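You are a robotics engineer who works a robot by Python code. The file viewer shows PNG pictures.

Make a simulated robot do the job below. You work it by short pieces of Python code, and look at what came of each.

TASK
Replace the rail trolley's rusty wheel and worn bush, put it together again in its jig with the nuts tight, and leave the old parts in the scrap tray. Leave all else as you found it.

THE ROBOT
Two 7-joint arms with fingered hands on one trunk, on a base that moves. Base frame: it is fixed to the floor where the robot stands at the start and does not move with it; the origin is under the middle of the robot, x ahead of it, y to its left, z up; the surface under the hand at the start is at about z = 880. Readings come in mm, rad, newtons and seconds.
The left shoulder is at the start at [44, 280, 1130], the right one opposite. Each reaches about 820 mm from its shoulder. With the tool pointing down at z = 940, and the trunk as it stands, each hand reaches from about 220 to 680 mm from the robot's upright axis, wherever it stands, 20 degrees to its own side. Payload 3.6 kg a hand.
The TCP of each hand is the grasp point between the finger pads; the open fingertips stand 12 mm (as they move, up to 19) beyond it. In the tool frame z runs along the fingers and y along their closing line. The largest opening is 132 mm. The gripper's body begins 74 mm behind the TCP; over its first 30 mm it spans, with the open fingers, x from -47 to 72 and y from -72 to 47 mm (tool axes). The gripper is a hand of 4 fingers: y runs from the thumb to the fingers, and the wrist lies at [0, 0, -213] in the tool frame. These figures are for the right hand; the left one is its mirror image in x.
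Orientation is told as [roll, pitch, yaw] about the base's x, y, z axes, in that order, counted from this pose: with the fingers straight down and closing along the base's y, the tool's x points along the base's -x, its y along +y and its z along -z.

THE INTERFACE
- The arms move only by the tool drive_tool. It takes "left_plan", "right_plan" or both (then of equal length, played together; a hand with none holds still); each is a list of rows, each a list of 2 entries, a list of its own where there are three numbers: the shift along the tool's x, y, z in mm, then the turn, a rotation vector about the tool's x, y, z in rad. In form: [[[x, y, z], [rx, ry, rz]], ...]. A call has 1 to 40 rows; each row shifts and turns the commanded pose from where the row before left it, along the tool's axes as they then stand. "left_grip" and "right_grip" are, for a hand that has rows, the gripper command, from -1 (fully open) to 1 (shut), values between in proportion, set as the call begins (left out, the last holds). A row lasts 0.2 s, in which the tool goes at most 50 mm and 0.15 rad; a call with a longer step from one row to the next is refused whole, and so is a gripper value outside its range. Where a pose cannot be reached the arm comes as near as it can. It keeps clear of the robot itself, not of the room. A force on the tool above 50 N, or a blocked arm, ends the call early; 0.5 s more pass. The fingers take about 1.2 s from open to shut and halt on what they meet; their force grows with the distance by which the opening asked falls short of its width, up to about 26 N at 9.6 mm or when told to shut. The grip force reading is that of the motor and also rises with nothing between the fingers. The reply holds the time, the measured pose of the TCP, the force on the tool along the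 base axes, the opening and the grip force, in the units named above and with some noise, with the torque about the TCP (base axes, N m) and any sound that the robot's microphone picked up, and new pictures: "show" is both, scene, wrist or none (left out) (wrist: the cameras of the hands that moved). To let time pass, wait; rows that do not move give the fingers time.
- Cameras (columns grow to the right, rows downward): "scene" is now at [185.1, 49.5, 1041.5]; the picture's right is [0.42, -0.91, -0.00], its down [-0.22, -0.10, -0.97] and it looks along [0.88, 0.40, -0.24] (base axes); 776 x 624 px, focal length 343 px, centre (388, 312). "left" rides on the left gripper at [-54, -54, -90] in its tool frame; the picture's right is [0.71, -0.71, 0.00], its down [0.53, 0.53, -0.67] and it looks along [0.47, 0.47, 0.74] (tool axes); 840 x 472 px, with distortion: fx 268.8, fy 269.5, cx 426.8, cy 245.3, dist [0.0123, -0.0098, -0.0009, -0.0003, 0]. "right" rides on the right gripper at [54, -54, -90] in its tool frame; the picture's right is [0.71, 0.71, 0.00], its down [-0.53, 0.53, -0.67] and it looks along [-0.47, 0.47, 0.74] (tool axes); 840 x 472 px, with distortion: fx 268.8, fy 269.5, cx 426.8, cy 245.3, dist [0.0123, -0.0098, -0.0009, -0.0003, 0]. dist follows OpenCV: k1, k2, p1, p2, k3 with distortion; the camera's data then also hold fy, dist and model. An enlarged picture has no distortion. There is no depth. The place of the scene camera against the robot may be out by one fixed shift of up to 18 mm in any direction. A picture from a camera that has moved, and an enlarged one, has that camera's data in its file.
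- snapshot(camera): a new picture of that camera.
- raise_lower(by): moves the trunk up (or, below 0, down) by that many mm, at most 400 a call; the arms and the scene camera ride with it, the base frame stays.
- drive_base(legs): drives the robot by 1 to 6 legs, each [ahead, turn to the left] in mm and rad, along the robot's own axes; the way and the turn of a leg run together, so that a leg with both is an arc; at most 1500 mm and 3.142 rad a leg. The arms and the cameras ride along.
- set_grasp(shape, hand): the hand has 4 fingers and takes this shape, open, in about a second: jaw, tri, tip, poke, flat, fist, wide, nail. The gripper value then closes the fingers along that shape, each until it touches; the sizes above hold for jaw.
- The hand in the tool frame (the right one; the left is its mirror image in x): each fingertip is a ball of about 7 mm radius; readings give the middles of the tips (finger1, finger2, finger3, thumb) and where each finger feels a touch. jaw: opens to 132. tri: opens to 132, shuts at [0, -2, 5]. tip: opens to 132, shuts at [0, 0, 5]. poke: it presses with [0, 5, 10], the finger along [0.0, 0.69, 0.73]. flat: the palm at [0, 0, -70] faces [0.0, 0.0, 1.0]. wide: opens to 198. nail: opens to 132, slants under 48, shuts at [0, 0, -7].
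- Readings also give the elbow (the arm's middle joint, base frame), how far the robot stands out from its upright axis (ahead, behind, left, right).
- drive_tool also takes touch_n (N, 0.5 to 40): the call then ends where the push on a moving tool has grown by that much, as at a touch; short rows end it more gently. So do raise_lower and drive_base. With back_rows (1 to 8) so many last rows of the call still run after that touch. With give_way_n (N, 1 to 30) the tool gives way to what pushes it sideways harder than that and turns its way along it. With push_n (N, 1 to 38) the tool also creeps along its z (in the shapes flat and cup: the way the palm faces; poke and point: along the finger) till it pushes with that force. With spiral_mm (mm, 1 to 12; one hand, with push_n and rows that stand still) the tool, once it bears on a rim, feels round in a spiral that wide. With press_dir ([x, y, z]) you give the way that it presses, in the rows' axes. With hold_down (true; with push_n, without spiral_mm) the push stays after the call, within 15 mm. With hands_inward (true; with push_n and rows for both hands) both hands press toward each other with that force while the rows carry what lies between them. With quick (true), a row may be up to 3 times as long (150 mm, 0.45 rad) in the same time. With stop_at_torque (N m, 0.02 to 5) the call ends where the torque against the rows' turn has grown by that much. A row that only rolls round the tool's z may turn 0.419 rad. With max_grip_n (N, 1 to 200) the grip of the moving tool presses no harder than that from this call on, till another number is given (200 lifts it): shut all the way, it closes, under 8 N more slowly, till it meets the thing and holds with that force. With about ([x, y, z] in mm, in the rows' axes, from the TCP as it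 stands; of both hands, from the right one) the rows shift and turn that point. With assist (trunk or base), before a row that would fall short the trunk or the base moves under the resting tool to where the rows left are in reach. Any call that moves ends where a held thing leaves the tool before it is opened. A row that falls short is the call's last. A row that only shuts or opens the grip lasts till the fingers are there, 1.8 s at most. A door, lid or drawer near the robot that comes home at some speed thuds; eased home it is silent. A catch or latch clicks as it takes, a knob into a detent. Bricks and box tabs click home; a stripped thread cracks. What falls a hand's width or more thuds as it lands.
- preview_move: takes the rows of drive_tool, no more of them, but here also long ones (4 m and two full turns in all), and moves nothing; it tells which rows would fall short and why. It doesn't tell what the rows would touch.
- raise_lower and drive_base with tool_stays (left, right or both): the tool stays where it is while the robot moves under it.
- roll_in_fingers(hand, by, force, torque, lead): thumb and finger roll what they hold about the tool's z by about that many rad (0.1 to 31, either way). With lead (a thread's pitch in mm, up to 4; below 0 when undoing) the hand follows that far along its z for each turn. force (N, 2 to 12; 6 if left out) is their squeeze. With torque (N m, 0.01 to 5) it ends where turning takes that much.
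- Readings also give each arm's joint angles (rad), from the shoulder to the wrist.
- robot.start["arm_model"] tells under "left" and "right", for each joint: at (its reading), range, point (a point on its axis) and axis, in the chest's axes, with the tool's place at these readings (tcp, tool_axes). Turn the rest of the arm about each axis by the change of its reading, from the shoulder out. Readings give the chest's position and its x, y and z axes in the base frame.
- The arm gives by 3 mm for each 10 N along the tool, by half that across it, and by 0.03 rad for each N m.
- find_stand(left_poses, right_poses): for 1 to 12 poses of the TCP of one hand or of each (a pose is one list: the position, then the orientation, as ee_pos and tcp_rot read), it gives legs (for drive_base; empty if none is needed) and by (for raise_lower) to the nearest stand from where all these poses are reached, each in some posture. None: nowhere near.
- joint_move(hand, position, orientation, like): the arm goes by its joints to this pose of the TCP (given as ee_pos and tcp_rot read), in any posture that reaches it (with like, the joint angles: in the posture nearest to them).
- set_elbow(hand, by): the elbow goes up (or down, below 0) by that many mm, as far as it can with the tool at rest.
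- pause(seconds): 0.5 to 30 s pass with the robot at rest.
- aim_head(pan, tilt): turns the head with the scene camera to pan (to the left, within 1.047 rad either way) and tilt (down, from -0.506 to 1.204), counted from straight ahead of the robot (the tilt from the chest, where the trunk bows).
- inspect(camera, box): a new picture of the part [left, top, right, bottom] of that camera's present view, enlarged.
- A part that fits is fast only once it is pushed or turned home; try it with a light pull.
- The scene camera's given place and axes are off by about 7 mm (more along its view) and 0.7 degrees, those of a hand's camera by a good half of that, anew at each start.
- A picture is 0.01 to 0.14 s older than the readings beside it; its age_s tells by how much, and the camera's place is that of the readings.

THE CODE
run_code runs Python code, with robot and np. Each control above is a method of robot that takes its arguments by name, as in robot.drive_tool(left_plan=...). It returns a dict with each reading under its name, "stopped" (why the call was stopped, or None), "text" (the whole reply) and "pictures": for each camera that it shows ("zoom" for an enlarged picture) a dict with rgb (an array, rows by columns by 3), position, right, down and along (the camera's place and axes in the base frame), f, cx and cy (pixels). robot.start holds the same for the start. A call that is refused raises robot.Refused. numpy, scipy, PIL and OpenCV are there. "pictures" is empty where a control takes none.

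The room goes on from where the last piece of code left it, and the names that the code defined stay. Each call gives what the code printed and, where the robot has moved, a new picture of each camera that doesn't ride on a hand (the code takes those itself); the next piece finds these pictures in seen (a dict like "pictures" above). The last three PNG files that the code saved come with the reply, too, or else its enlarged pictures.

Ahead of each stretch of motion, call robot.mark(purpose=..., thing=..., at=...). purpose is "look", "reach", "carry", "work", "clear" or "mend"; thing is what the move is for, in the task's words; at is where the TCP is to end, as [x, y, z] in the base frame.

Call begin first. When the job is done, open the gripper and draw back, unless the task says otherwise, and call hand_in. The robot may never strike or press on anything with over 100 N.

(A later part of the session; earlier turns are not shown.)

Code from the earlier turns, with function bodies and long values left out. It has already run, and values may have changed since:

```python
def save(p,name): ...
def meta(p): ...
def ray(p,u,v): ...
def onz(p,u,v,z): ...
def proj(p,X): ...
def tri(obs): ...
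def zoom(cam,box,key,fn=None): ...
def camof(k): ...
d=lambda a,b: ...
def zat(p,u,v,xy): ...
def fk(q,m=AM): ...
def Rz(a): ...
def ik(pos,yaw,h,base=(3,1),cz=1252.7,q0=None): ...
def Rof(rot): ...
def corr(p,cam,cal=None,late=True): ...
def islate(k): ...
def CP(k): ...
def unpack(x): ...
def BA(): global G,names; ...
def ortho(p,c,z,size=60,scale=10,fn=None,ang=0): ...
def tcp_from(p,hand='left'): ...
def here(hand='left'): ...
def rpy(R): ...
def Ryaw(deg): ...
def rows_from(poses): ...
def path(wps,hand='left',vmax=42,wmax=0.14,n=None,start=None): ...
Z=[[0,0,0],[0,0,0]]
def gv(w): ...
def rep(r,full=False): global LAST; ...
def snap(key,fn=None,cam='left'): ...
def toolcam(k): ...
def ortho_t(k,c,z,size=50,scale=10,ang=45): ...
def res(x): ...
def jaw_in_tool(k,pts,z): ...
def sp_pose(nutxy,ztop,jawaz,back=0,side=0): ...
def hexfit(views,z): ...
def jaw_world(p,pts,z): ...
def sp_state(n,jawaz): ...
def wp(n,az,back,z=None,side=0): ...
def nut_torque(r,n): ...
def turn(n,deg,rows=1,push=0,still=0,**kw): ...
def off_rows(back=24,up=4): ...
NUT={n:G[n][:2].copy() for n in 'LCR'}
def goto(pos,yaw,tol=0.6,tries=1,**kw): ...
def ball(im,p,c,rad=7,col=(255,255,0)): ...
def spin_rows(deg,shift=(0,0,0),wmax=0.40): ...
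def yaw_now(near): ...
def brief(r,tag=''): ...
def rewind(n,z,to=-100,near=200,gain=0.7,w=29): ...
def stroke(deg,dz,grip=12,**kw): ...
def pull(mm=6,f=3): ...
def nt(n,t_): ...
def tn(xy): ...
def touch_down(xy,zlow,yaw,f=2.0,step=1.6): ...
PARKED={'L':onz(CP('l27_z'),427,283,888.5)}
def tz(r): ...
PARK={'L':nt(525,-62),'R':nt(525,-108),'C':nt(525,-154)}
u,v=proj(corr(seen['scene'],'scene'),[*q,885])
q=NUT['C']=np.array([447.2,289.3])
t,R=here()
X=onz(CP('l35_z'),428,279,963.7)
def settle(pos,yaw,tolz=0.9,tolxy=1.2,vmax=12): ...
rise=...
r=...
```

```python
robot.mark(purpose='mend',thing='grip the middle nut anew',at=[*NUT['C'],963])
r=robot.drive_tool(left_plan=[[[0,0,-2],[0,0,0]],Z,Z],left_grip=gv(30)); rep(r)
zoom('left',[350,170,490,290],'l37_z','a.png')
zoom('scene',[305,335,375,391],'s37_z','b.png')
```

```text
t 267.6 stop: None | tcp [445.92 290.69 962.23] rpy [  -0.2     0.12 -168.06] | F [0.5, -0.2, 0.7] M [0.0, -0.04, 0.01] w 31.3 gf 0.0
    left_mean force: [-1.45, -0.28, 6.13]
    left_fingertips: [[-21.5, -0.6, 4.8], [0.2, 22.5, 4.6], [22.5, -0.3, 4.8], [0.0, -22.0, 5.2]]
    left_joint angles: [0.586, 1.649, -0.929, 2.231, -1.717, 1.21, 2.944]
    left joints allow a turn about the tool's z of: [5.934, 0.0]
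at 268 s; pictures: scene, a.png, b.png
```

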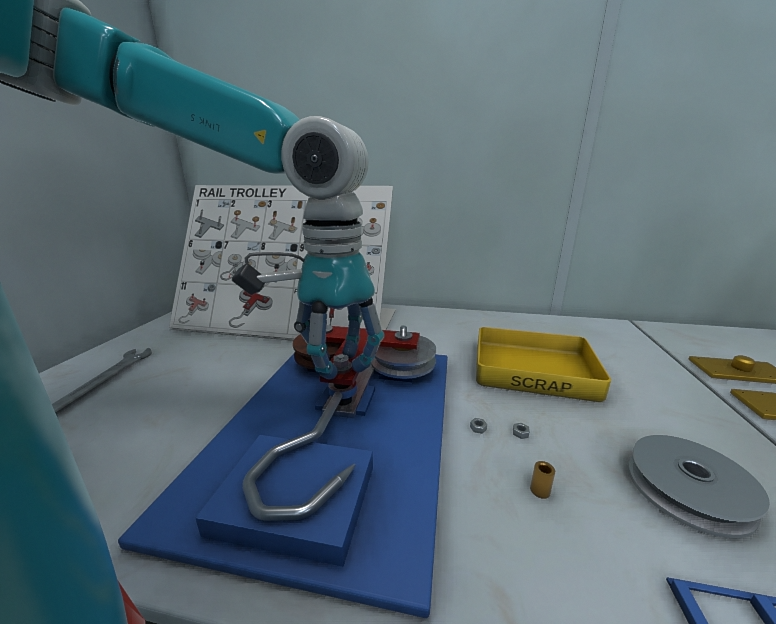

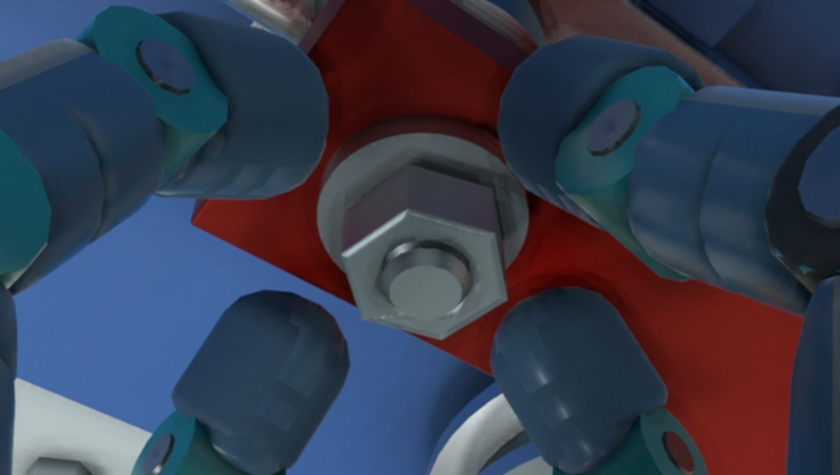

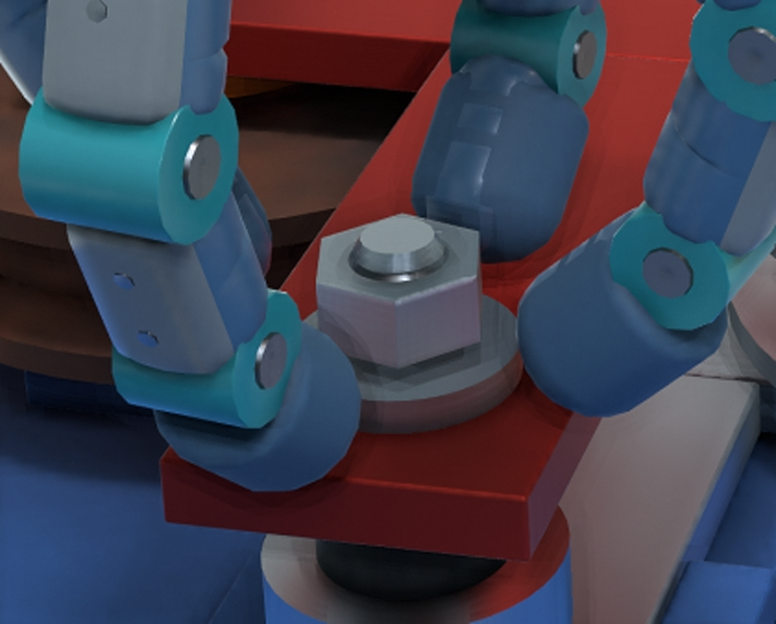

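```python
X=onz(CP('l37_z'),426,291,963.7); print(X); NUT['C']=(X[:2]+NUT['C'])/2
robot.mark(purpose='work',thing='unscrew the middle nut',at=[*NUT['C'],969])
def grip_nut(f=12):
    r=robot.drive_tool(left_plan=[Z],left_grip=gv(8),max_grip_n=f); brief(r,'grip'); print('   touch',tz(r)); return r
rise=2.4
for i in range(5):
    r=rewind('C',950.6+rise+4.5+5,to=-115,near=190); brief(r,'back')
    r=grip_nut()
    if tz(r)[0]<3 or tz(r)[1]>8: break
    r=robot.drive_tool(left_plan=spin_rows(300,(0,0,1.25)),stop_at_torque=0.6); rise+=1.25; brief(r,'turn'); print('   touch',tz(r),'rise',rise)
    if r['stopped'] or tz(r)[1]>8.5: break
if rise>8.5: r,free=pull(8); print(free,tz(r))
zoom('left',[350,170,490,290],'l38_z','a.png')
zoom('scene',[305,325,375,381],'s38_z','b.png')
```

```text
[447.42 290.47 963.7 ]
back t 271.4 [447.51 290.11 962.65] [   0.2   -0.2 -114.9] F [0.7, -0.3, 0.3] Mz -0.02 w 29.5 gf 0.0  
grip t 272.5 [447.59 290.   962.31] [   0.2   -0.2 -114.7] F [0.14, -0.02, 0.34] Mz -0.02 w 17.4 gf 12.0  
   touch (4, 7.7)
turn t 273.4 [447.32 288.72 969.36] [   0.5    0.3 -102.8] F [0.3, 2.2, 3.7] Mz -0.03 w 16.5 gf 7.1 stopped in row 3 (left hand): the held thing left the tool; the commanded pose is now the measured one 
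   touch (0, None) rise 3.65
at 274 s; pictures: scene, a.png, b.png
```

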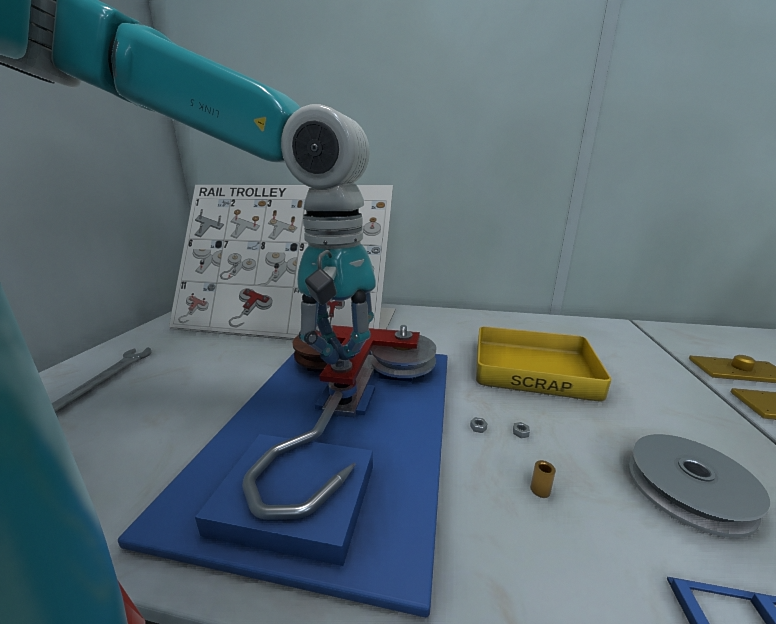

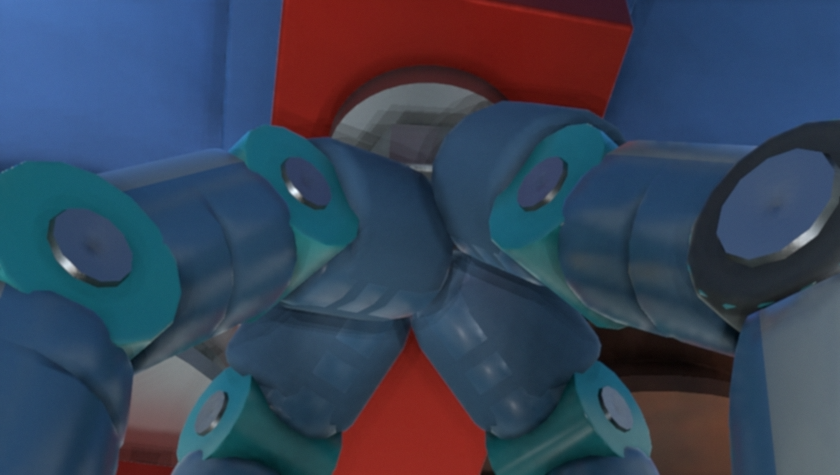

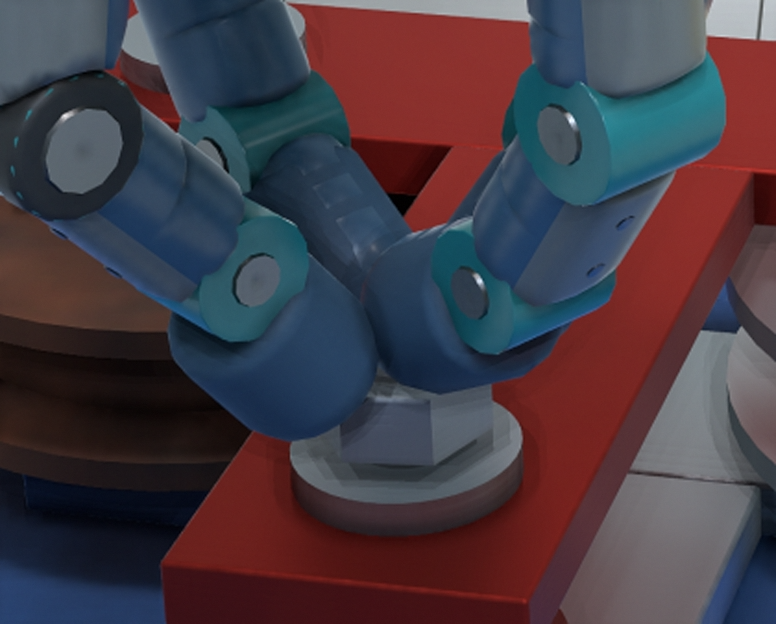

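```python
print(r['left_fingertips'])
robot.mark(purpose='mend',thing='grip the middle nut anew',at=[*NUT['C'],964])
t,R=here()
r=robot.drive_tool(left_plan=[Z]+path([([*NUT['C'],964.0],-112)],n=3)+[Z],left_grip=gv(30)); brief(r,'open')
zoom('left',[350,170,490,290],'l39_z','a.png')
zoom('scene',[305,335,375,391],'s39_z','b.png')
```

```text
[[-3.8, 0.2, 0.0], [0.4, 12.2, 3.2], [9.0, -0.4, 3.2], [0.3, -11.6, 3.6]]
open t 276.7 [448.99 291.85 963.73] [  -0.3   -0.  -112.2] F [-0.1, -0.1, -0.2] Mz -0.01 w 30.7 gf 0.0
at 277 s; pictures: scene, a.png, b.png
```

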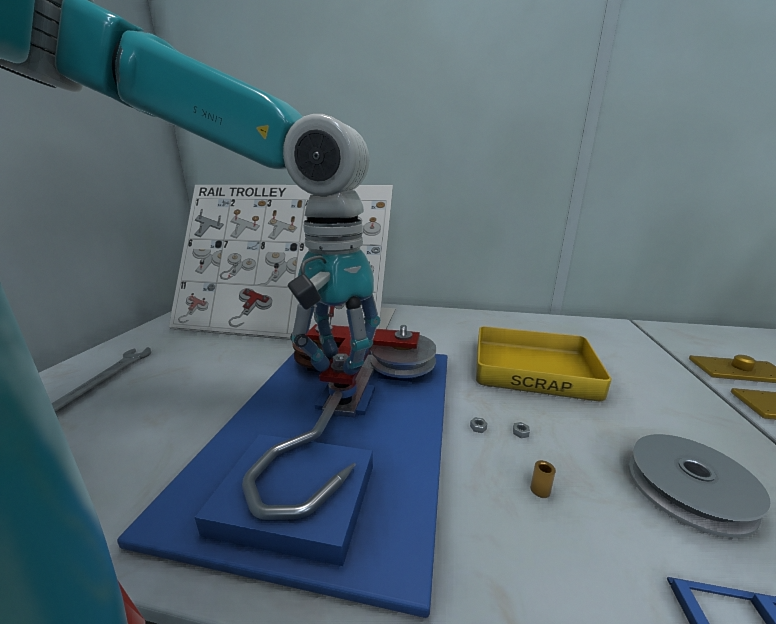

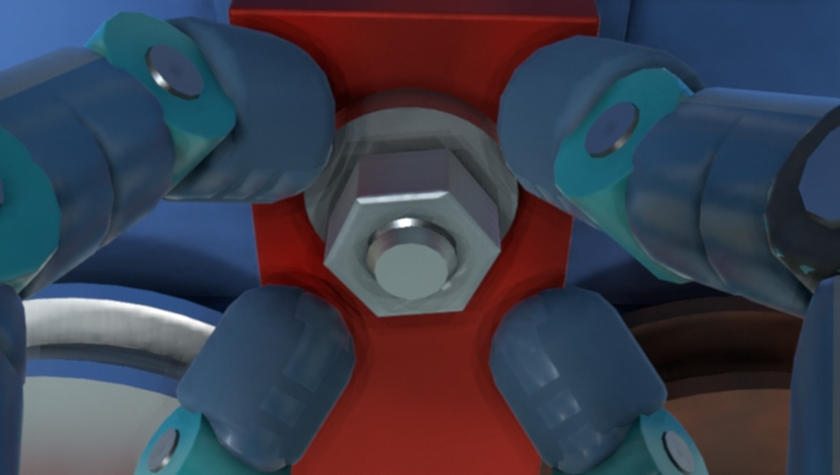

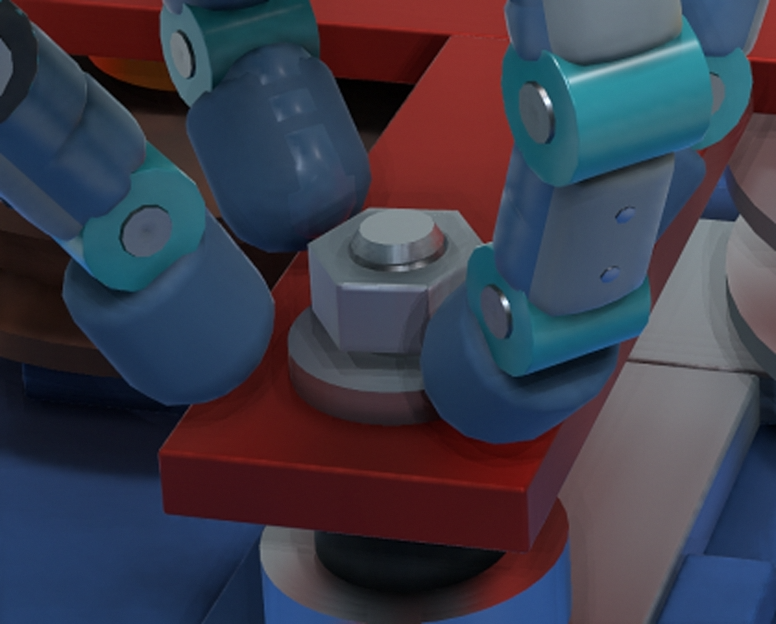

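```python
X=onz(CP('l39_z'),411,271,963.7); print(X)
t,R=here(); e=np.r_[X[:2],963.8]-t
r=robot.drive_tool(left_plan=[[(R.T@e).tolist(),[0,0,0]],Z]); brief(r,'at')
def det(r): print('    tips',r['left_fingertips'],'touch',r.get('left_touch'))
r=robot.drive_tool(left_plan=[Z,Z,Z],left_grip=gv(8),max_grip_n=8); brief(r,'grip'); det(r)
robot.mark(purpose='work',thing='unscrew the middle nut',at=[*NUT['C'],969])
if tz(r)[0]==4 and tz(r)[1]<7:
    r=robot.drive_tool(left_plan=spin_rows(297,(0,0,1.24)),stop_at_torque=0.6); brief(r,'turn'); det(r)
zoom('left',[350,170,490,290],'l40_z','a.png')
```

```text
[449.17 290.85 963.7 ]
at t 277.2 [448.33 289.87 963.95] [  -0.2    0.  -112.2] F [-0.7, -0.6, 0.2] Mz 0.03 w 30.7 gf 0.1  
grip t 278.7 [448.49 289.76 963.61] [  -0.2   -0.  -112.1] F [0.47, -0.03, 0.06] Mz -0.03 w 18.4 gf 5.4  
    tips [[-13.6, 0.2, 4.4], [0.3, 12.5, 4.2], [13.7, 0.4, 3.4], [0.1, -15.2, 4.7]] touch [[-9.3, -2.1, 4.4], [0.7, 7.6, 3.5], [9.7, 1.0, 3.9], [-1.2, -10.8, 4.5]]
turn t 282.2 [448.04 288.6  964.33] [   0.1   -0.2 -174.9] F [-0.8, -1.2, 0.0] Mz 0.0 w 18.1 gf 5.3  
    tips [[-13.6, 0.2, 4.4], [0.3, 13.3, 3.8], [13.7, 0.4, 3.4], [-0.4, -14.6, 3.6]] touch [[-8.3, -1.7, 3.9], [0.9, 8.2, 3.6], [10.0, 0.9, 4.0], [-1.3, -10.3, 4.2]]
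at 282 s; pictures: scene, a.png
```

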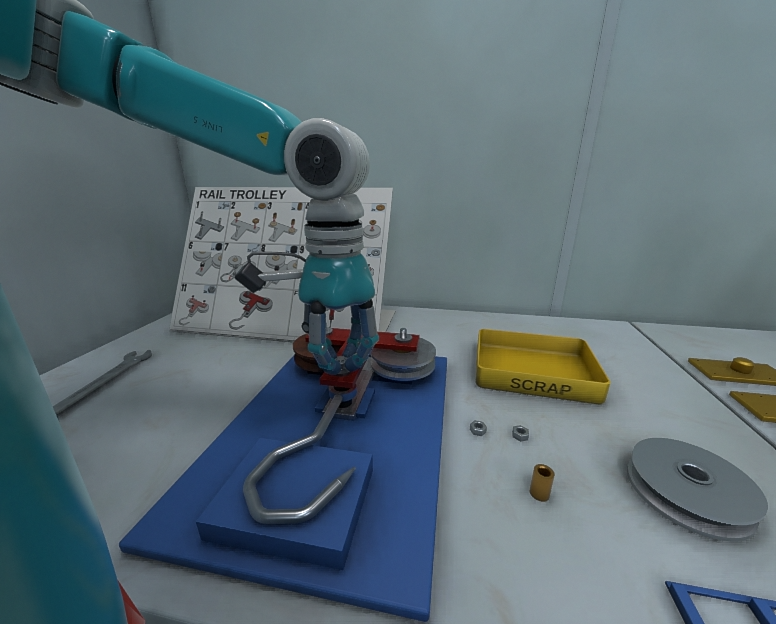

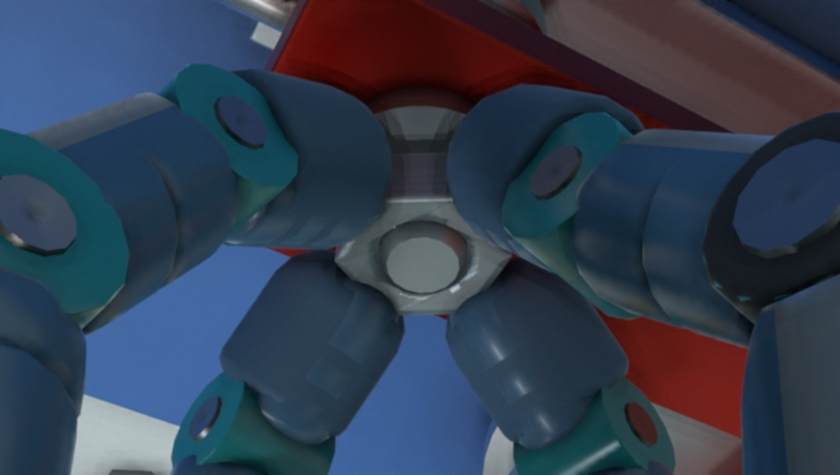

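```python
NUT['C']=np.array([447.9,289.9]); rise=3.7
def grip_nut(f=8):
    r=robot.drive_tool(left_plan=[Z],left_grip=gv(8),max_grip_n=f); brief(r,'grip'); print('   touch',tz(r)); return r
for i in range(4):
    r=rewind('C',max(964.0,950.8+rise+4.5+5),to=-115,near=185,w=28); brief(r,'back')
    r=grip_nut()
    if tz(r)[0]<3 or tz(r)[1]>7: break
    r=robot.drive_tool(left_plan=spin_rows(300,(0,0,1.25)),stop_at_torque=0.6); rise+=1.25; brief(r,'turn'); print('   touch',tz(r),'rise',rise)
    if r['stopped'] or tz(r)[1]>8.5: break
if rise>8.5: r,free=pull(8); print(free,tz(r))
zoom('left',[350,170,490,290],'l41_z','a.png')
zoom('scene',[305,325,375,381],'s41_z','b.png')
```

```text
back t 286.4 [447.52 290.61 963.98] [  -0.2    0.  -115.4] F [-0.7, 0.3, 0.3] Mz -0.01 w 27.8 gf 0.1  
grip t 287.6 [447.63 291.43 963.58] [  -0.2    0.1 -115. ] F [0.34, -0.44, -0.05] Mz 0.02 w 16.5 gf 5.8  
   touch (4, 4.5)
turn t 291.1 [446.7  289.21 965.41] [  -0.    -0.2 -174.9] F [0.9, -1.4, -1.6] Mz -0.01 w 15.8 gf 7.7  
   touch (4, 5.2) rise 4.95
back t 295.5 [447.91 289.85 965.04] [  -0.4   -0.1 -115.2] F [-0.4, 0.9, 0.6] Mz 0.0 w 28.4 gf 0.0  
grip t 297.2 [446.86 290.97 965.36] [  -0.4   -0.2 -115. ] F [-0.42, -0.73, 0.18] Mz 0.0 w 13.6 gf 6.2  
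   touch (4, 5.0)
turn t 300.7 [447.98 291.02 967.59] [   0.    -0.2 -174.9] F [-2.2, -3.8, 0.0] Mz 0.01 w 14.0 gf 8.5  
   touch (4, 4.8) rise 6.2
back t 305.2 [450.2  291.11 965.84] [  -0.1    0.  -115.3] F [-0.3, -0.2, 0.4] Mz -0.02 w 27.2 gf 0.0  
grip t 306.4 [449.82 291.87 966.79] [  -0.1   -0.1 -115.2] F [-0.46, -0.65, -0.03] Mz -0.04 w 16.9 gf 5.7  
   touch (4, 4.6)
turn t 309.8 [447.81 290.59 968.93] [   0.    -0.1 -175.2] F [-2.3, -1.3, 3.8] Mz 0.02 w 15.6 gf 7.6  
   touch (4, 9.6) rise 7.45
at 310 s; pictures: scene, a.png, b.png
```

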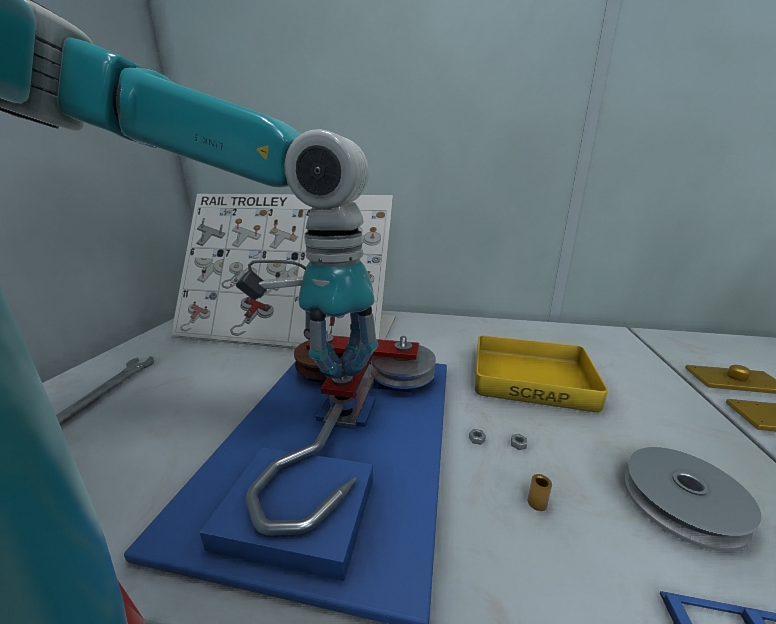

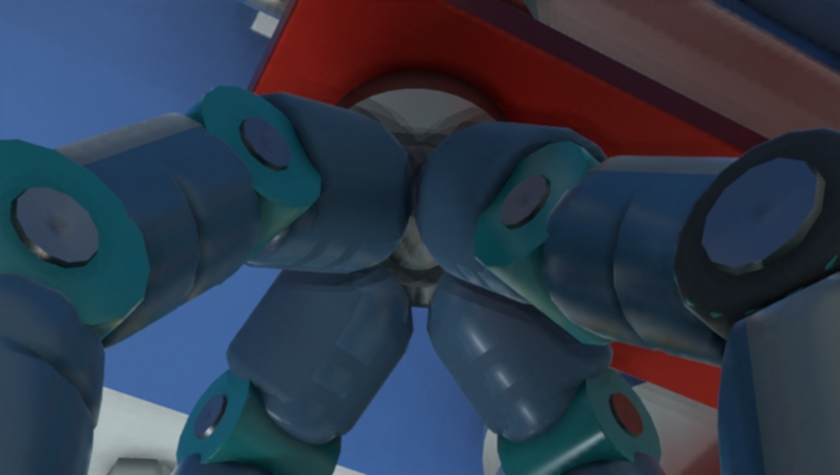

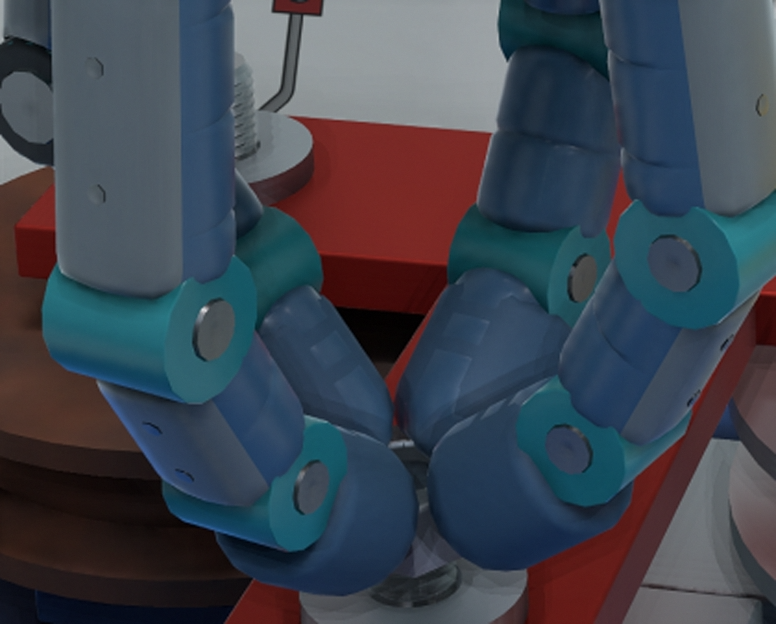

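```python
r=rewind('C',965,to=-110,near=185,w=31); brief(r,'back'); print(r['chest position'],r['left_joint angles'])
zoom('left',[350,170,490,290],'l42_z','a.png')
def szoom(X,key,fn,hw=32):
    p=corr(robot.snapshot(camera='scene')['pictures']['scene'],'scene'); u,v=proj(p,X)
    return zoom('scene',[u-hw,v-hw*0.8,u+hw,v+hw*0.8],key,fn)
szoom([*NUT['C'],958],'s42_z','b.png')
```

```text
back t 314.7 [449.87 292.12 963.19] [  -0.2   -0.  -110.1] F [-0.4, -0.2, 0.5] Mz 0.01 w 31.3 gf 0.0  
[7.7, 14.2, 1271.4] [0.56, 1.613, -0.937, 2.196, -1.749, 1.197, -2.337]
at 315 s; pictures: scene, a.png, b.png
```

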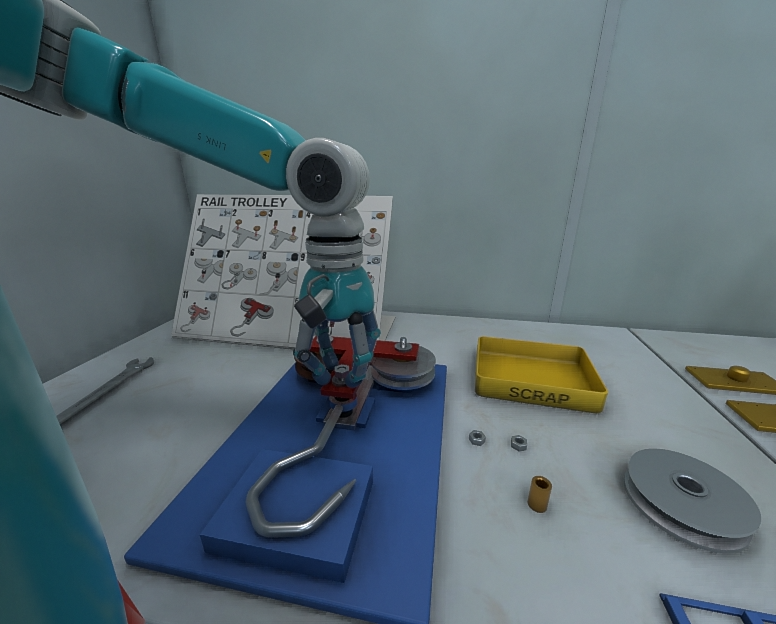

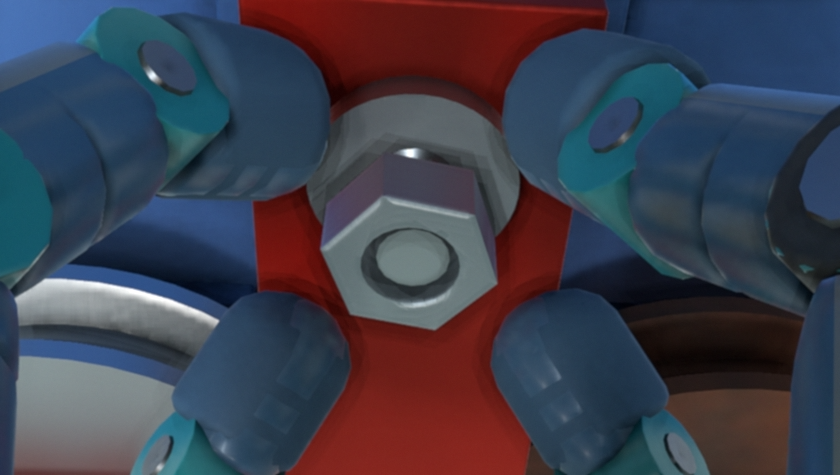

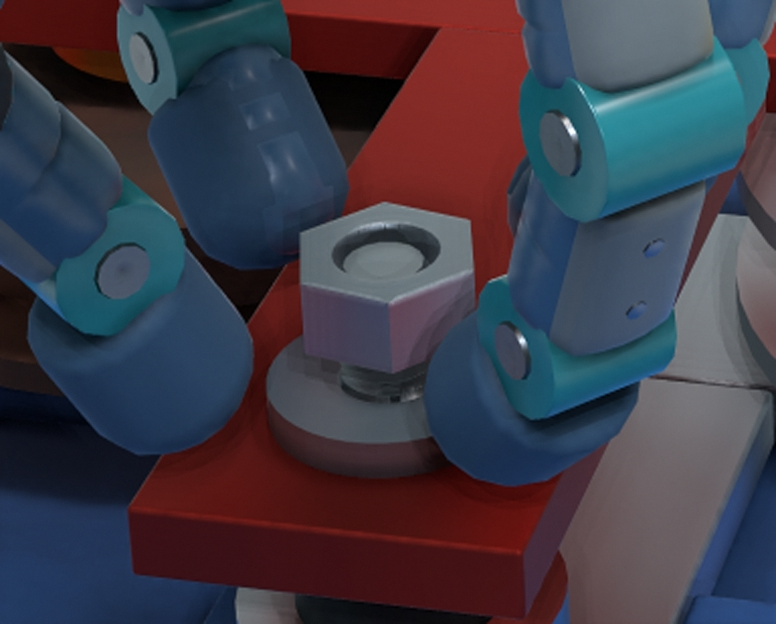

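```python
X=onz(CP('l42_z'),411,257,963.7); print(X)
t,R=here(); e=np.r_[(X[:2]+NUT['C'])/2,965.3]-t
r=robot.drive_tool(left_plan=[[(R.T@e).tolist(),[0,0,0]],Z]); brief(r,'at')
r=grip_nut(); 
r=robot.drive_tool(left_plan=spin_rows(292,(0,0,1.2)),stop_at_torque=0.6); brief(r,'turn'); print('   touch',tz(r))
r,free=pull(8); print(free,tz(r))
zoom('left',[350,170,490,290],'l43_z','a.png')
szoom([*NUT['C'],965],'s43_z','b.png')
```

```text
[447.85 290.15 963.7 ]
at t 315.2 [447.04 290.6  965.89] [  -0.3   -0.  -110.1] F [0.0, 0.9, -0.3] Mz 0.0 w 31.3 gf 0.1  
grip t 316.4 [447.02 290.74 965.79] [  -0.3   -0.  -110.1] F [0.08, 0.15, -0.01] Mz 0.01 w 18.3 gf 7.9  
   touch (4, 4.2)
turn t 319.6 [445.8  292.03 968.01] [  -0.3   -0.2 -177.6] F [-1.8, 4.1, 2.5] Mz 0.01 w 16.6 gf 7.7  
   touch (4, 8.1)
pull t 320.6 [446.88 291.06 970.34] [  -0.4   -0.1 -177.5] F [0.2, 2.3, 3.8] Mz -0.03 w 15.9 gf 7.9 stopped in row 3 (left hand): the force on the tool changed by as much as was asked; the commanded pose now lies on the row's line, as far along as the tool got 
False (4, 9.2)
at 321 s; pictures: scene, a.png, b.png
```

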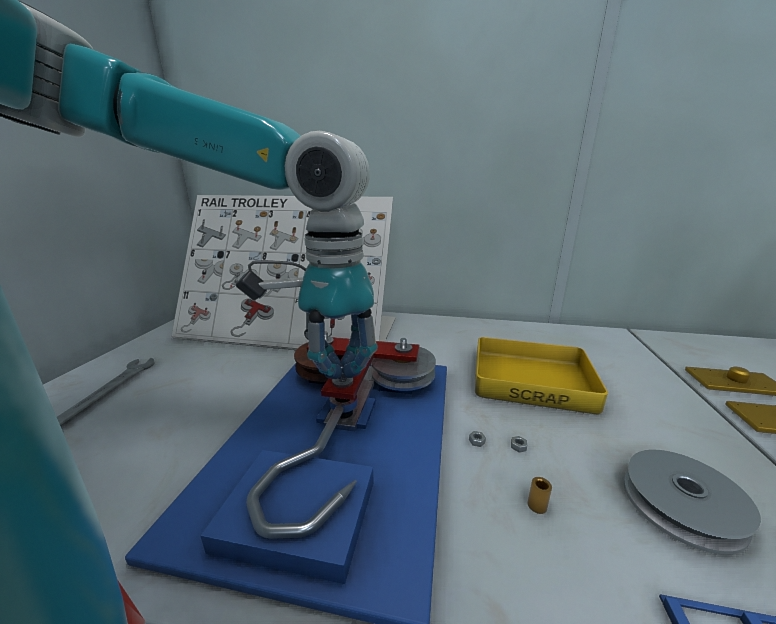

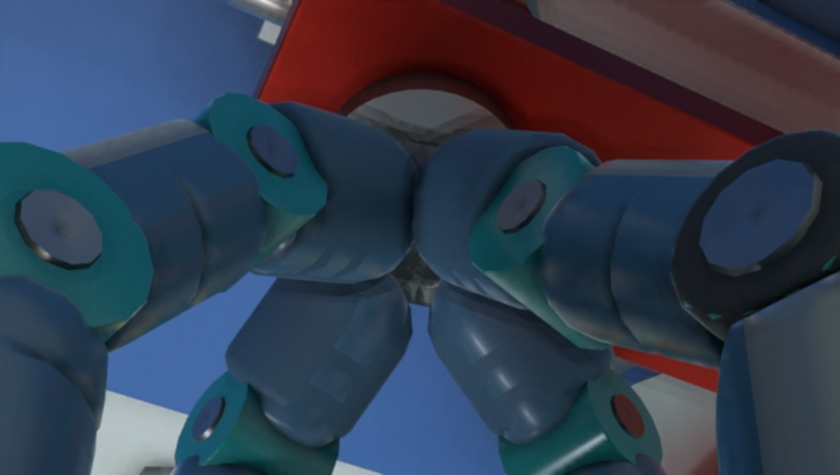

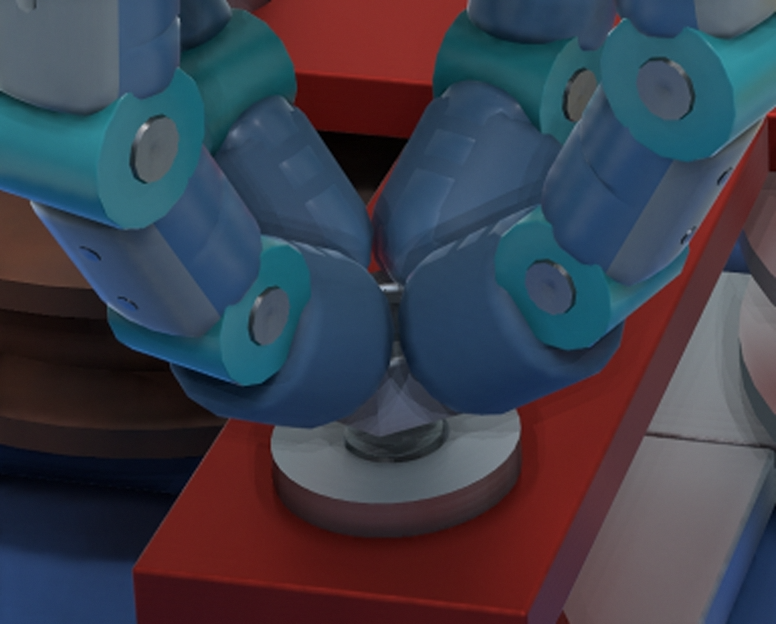

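```python
r,free=pull(10,f=8); print(free,tz(r)); det(r)
zoom('left',[350,170,490,290],'l44_z','a.png')
szoom([*NUT['C'],965],'s44_z','b.png')
```

```text
pull t 322.2 [447.   290.09 977.89] [   0.1   -0.  -178.2] F [0.4, 0.7, 0.6] Mz -0.02 w 11.7 gf 7.8 stopped in row 5 (left hand): the held thing left the tool; the commanded pose is now the measured one 
False (0, None)
    tips [[-7.1, -0.4, 2.8], [0.3, 7.3, 3.3], [7.2, 0.3, 1.6], [-0.1, -8.5, 2.2]] touch None
at 322 s; pictures: scene, a.png, b.png
```

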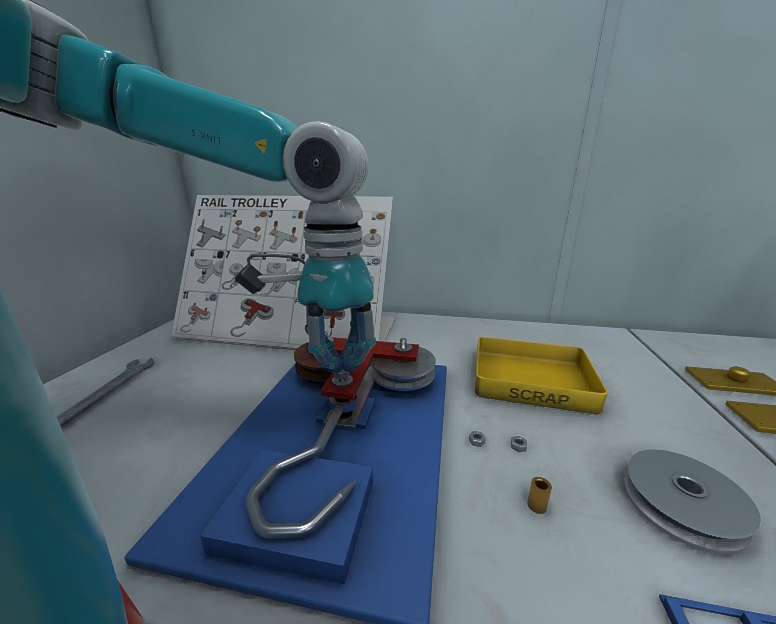

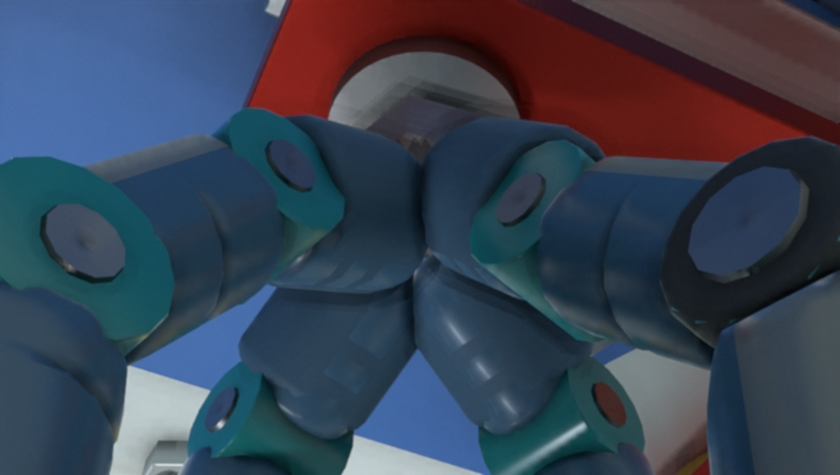

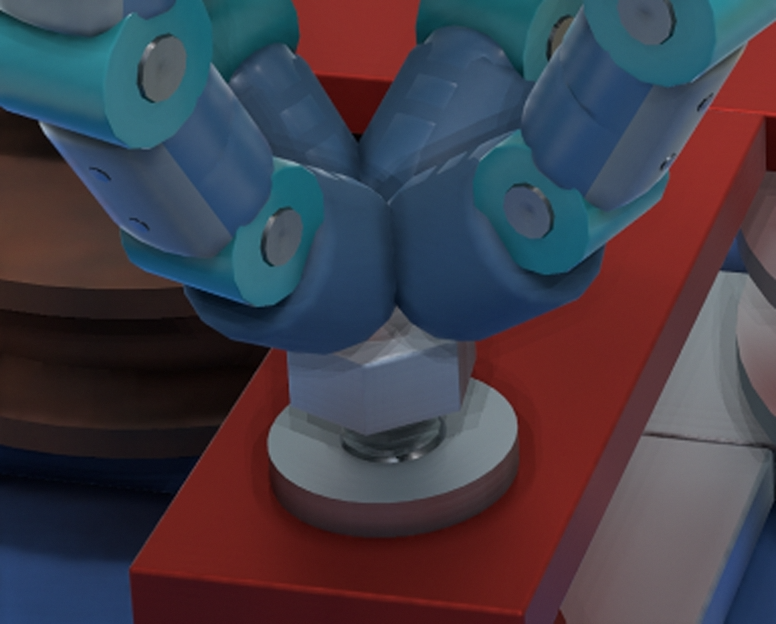

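```python
robot.mark(purpose='mend',thing='lift the middle nut off',at=[*NUT['C'],980])
NUT['C']=np.array([447.6,290.1])
t,R=here()
r=robot.drive_tool(left_plan=[Z]+path([([*NUT['C'],965.0],168)],n=4,start=(t,R))+[Z],left_grip=gv(30)); brief(r,'open')
zoom('left',[350,170,490,290],'l45_z','a.png')
szoom([*NUT['C'],958],'s45_z','b.png')
```

```text
open t 324.2 [448.76 289.49 963.92] [  0.1  -0.3 168.2] F [-0.8, -0.1, 0.5] Mz 0.01 w 29.6 gf 0.1
at 324 s; pictures: scene, a.png, b.png
```

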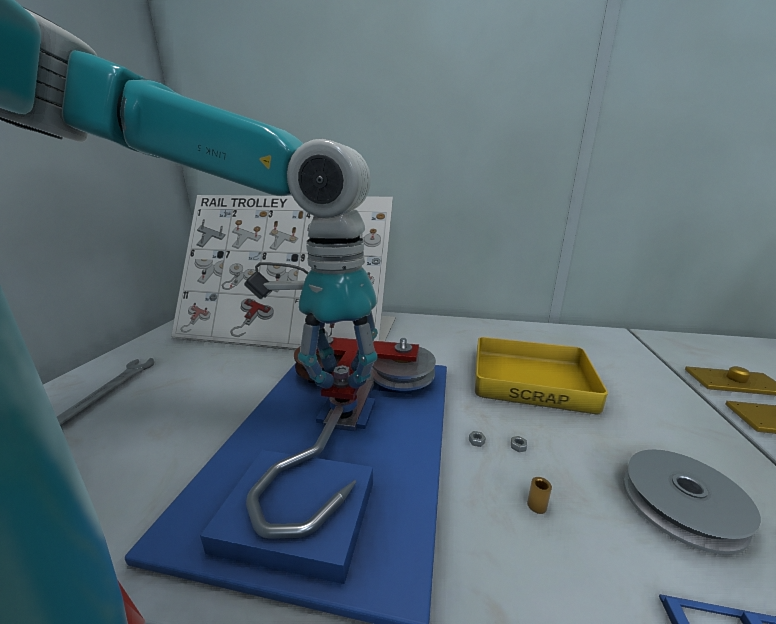

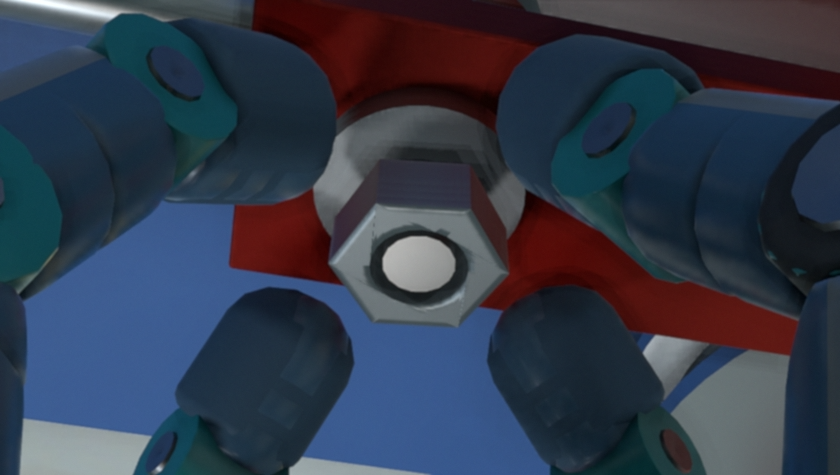

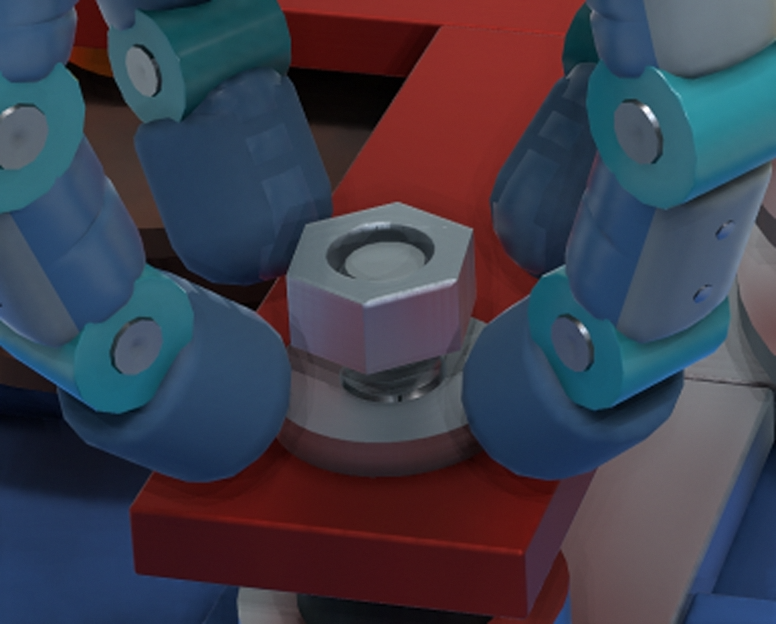

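```python
X=onz(CP('l45_z'),419,264,963.7); print(X)
t,R=here(); e=np.r_[(X[:2]+NUT['C'])/2,965.3]-t
r=robot.drive_tool(left_plan=[[(R.T@e).tolist(),[0,0,0]]]); brief(r,'at')
r=robot.drive_tool(left_plan=[Z],left_grip=1,max_grip_n=12); brief(r,'grip'); det(r)
r,free=pull(10,f=5); print(free,tz(r)); det(r)
zoom('left',[350,170,490,290],'l46_z','a.png')
szoom([*NUT['C'],965],'s46_z','b.png')
```

```text
[448.09 290.31 963.7 ]
at t 324.6 [446.96 291.44 964.91] [  0.   -0.2 168.2] F [0.4, -0.1, 0.4] Mz -0.03 w 29.6 gf 0.1  
grip t 325.7 [447.05 290.8  965.47] [  0.1  -0.2 168.3] F [0.27, 0.0, 0.24] Mz -0.01 w 12.4 gf 8.8  
    tips [[-12.7, 0.4, 4.8], [0.0, 14.1, 6.4], [15.2, 0.5, 5.9], [-0.1, -14.2, 6.0]] touch [[-8.2, -0.9, 5.9], [0.7, 8.9, 6.8], [10.3, 0.4, 5.5], [-1.5, -8.3, 6.3]]
pull t 327.0 [447.43 291.47 972.11] [ -0.4  -0.1 168.4] F [0.8, 2.7, 6.2] Mz -0.06 w 12.5 gf 9.6 stopped in row 4 (left hand): the force on the tool changed by as much as was asked; the commanded pose now lies on the row's line, as far along as the tool got 
False (2, 8.2)
    tips [[-10.3, 0.4, 3.0], [0.2, 10.5, 4.7], [14.5, -0.3, 5.0], [-0.6, -9.1, 2.3]] touch [[-7.0, 0.9, 8.4], [-2.0, 8.2, 8.0], None, None]
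at 327 s; pictures: scene, a.png, b.png
```

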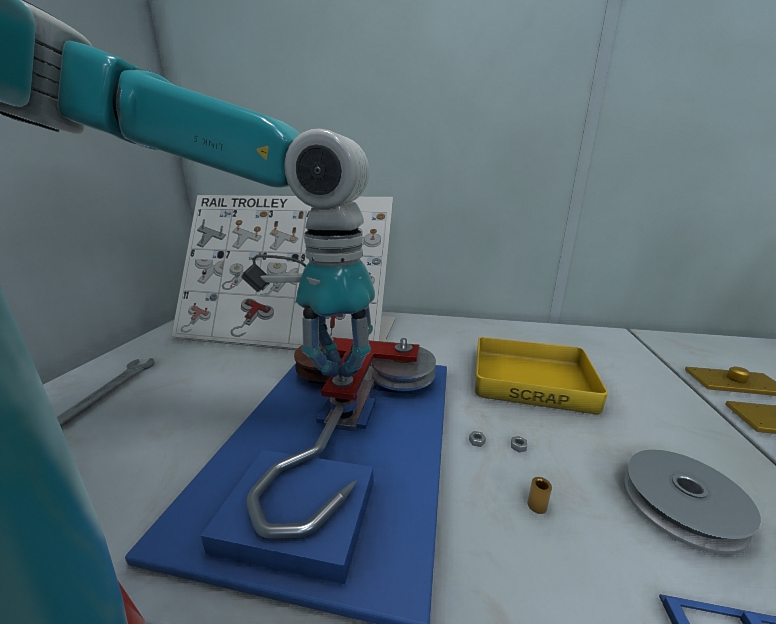

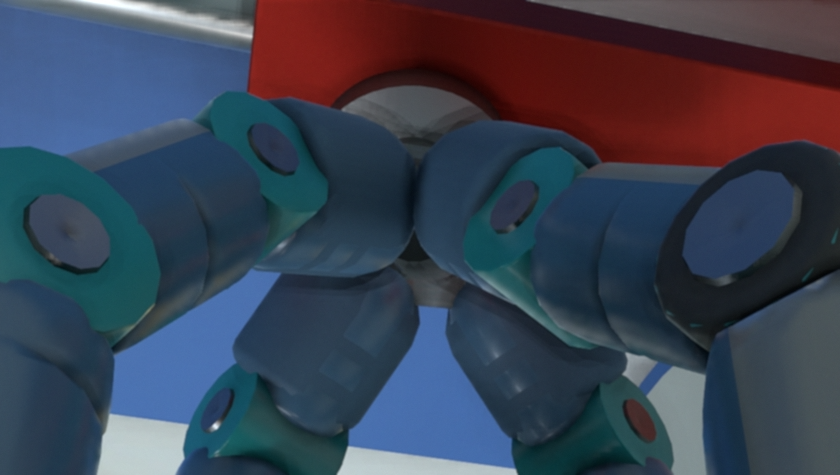

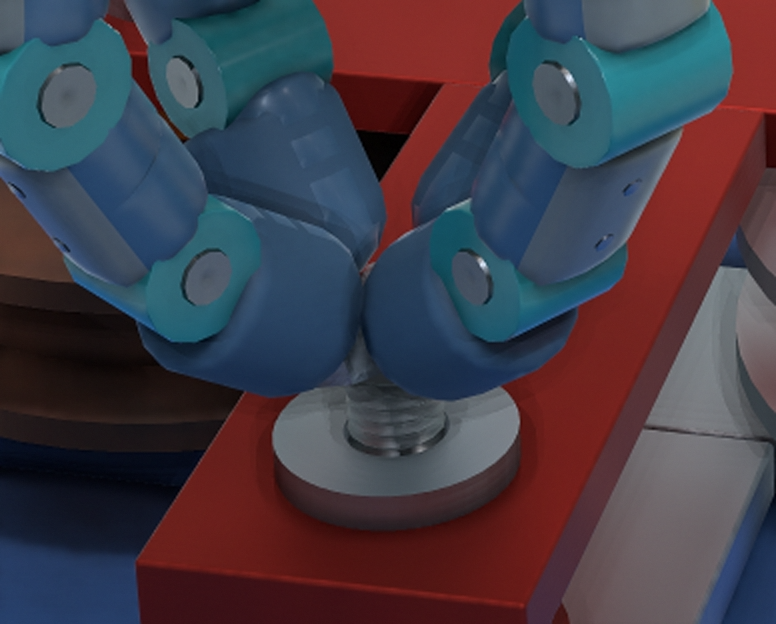

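```python
r=robot.drive_tool(left_plan=[Z,Z],left_grip=gv(28)); brief(r,'open')
zoom('left',[350,170,490,290],'l47_z','a.png')
szoom([*NUT['C'],960],'s47_z','b.png')
```

```text
open t 329.1 [449.04 291.2  971.3 ] [ -0.4  -0.3 168.4] F [0.13, -0.06, 0.59] Mz -0.01 w 27.7 gf 0.0
at 329 s; pictures: scene, a.png, b.png
```

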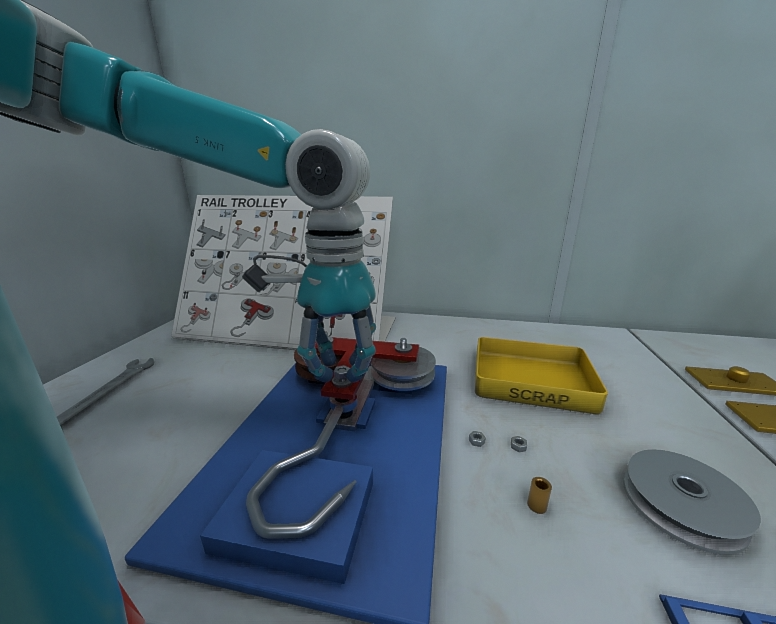

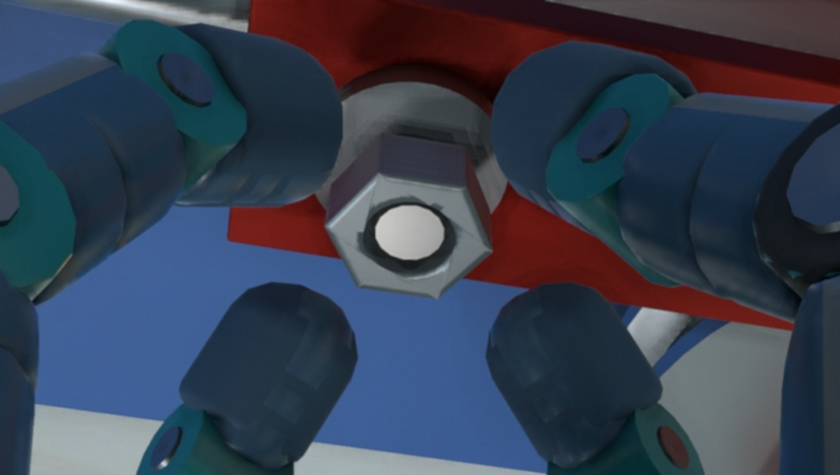

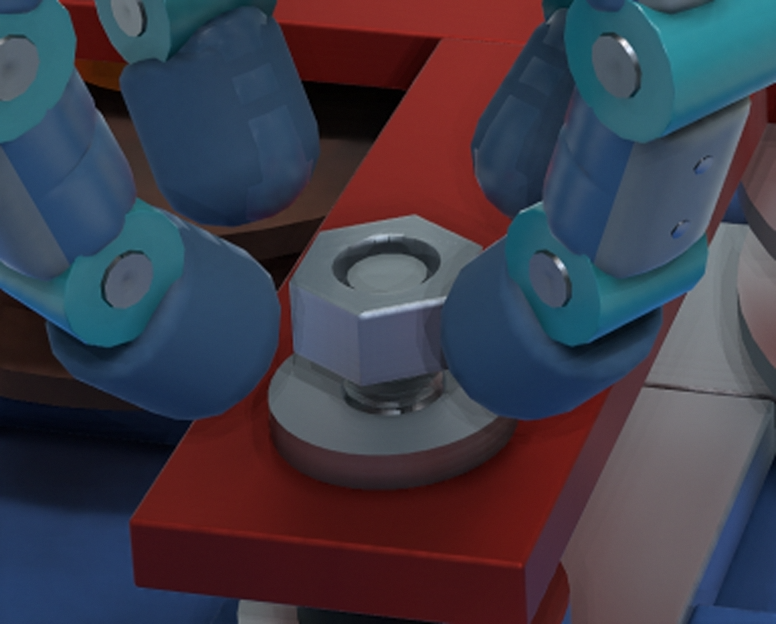

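```python
X=onz(CP('l47_z'),410,232,963.7); print(X)
NUT['C']=np.array([447.8,290.2])
r=settle([*NUT['C'],964.5],163,tolz=0.8,tolxy=0.8)
r=robot.drive_tool(left_plan=[Z],left_grip=gv(8),max_grip_n=6); brief(r,'grip'); det(r)
if tz(r)[0]==4:
    r=robot.drive_tool(left_plan=[[[0,0,-5],[0,0,0]],[[0,0,-8],[0,0,0]],[[0,0,-5],[0,0,0]]]); brief(r,'lift'); det(r)
zoom('left',[350,170,490,290],'l48_z','a.png')
szoom([*NUT['C'],968],'s48_z','b.png')
```

```text
[448.18 290.23 963.7 ]
at t 330.3 [448.11 290.13 963.56] [  0.3   0.4 162.8] F [0.4, -0.1, -0.3] Mz -0.04 w 27.7 gf 0.0  
grip t 331.4 [448.24 290.4  963.22] [  0.3   0.4 162.9] F [0.04, 0.19, 0.14] Mz -0.01 w 14.7 gf 4.6  
    tips [[-13.7, 0.7, 3.9], [0.5, 15.0, 5.0], [13.2, 0.2, 4.8], [-0.2, -13.4, 4.9]] touch [[-9.2, -1.8, 4.6], [0.8, 11.1, 4.3], [7.3, 1.0, 4.8], [-2.1, -9.6, 5.8]]
lift t 332.7 [449.06 292.28 981.54] [  0.1   0.4 162.8] F [0.1, 0.0, -0.6] Mz -0.03 w 11.2 gf 5.5 stopped in row 3 (left hand): the held thing left the tool; the commanded pose is now the measured one 
    tips [[-6.9, 0.2, 2.7], [-0.2, 8.2, 2.9], [6.5, -0.3, 2.2], [-0.2, -7.8, 2.4]] touch None
at 333 s; pictures: scene, a.png, b.png
```

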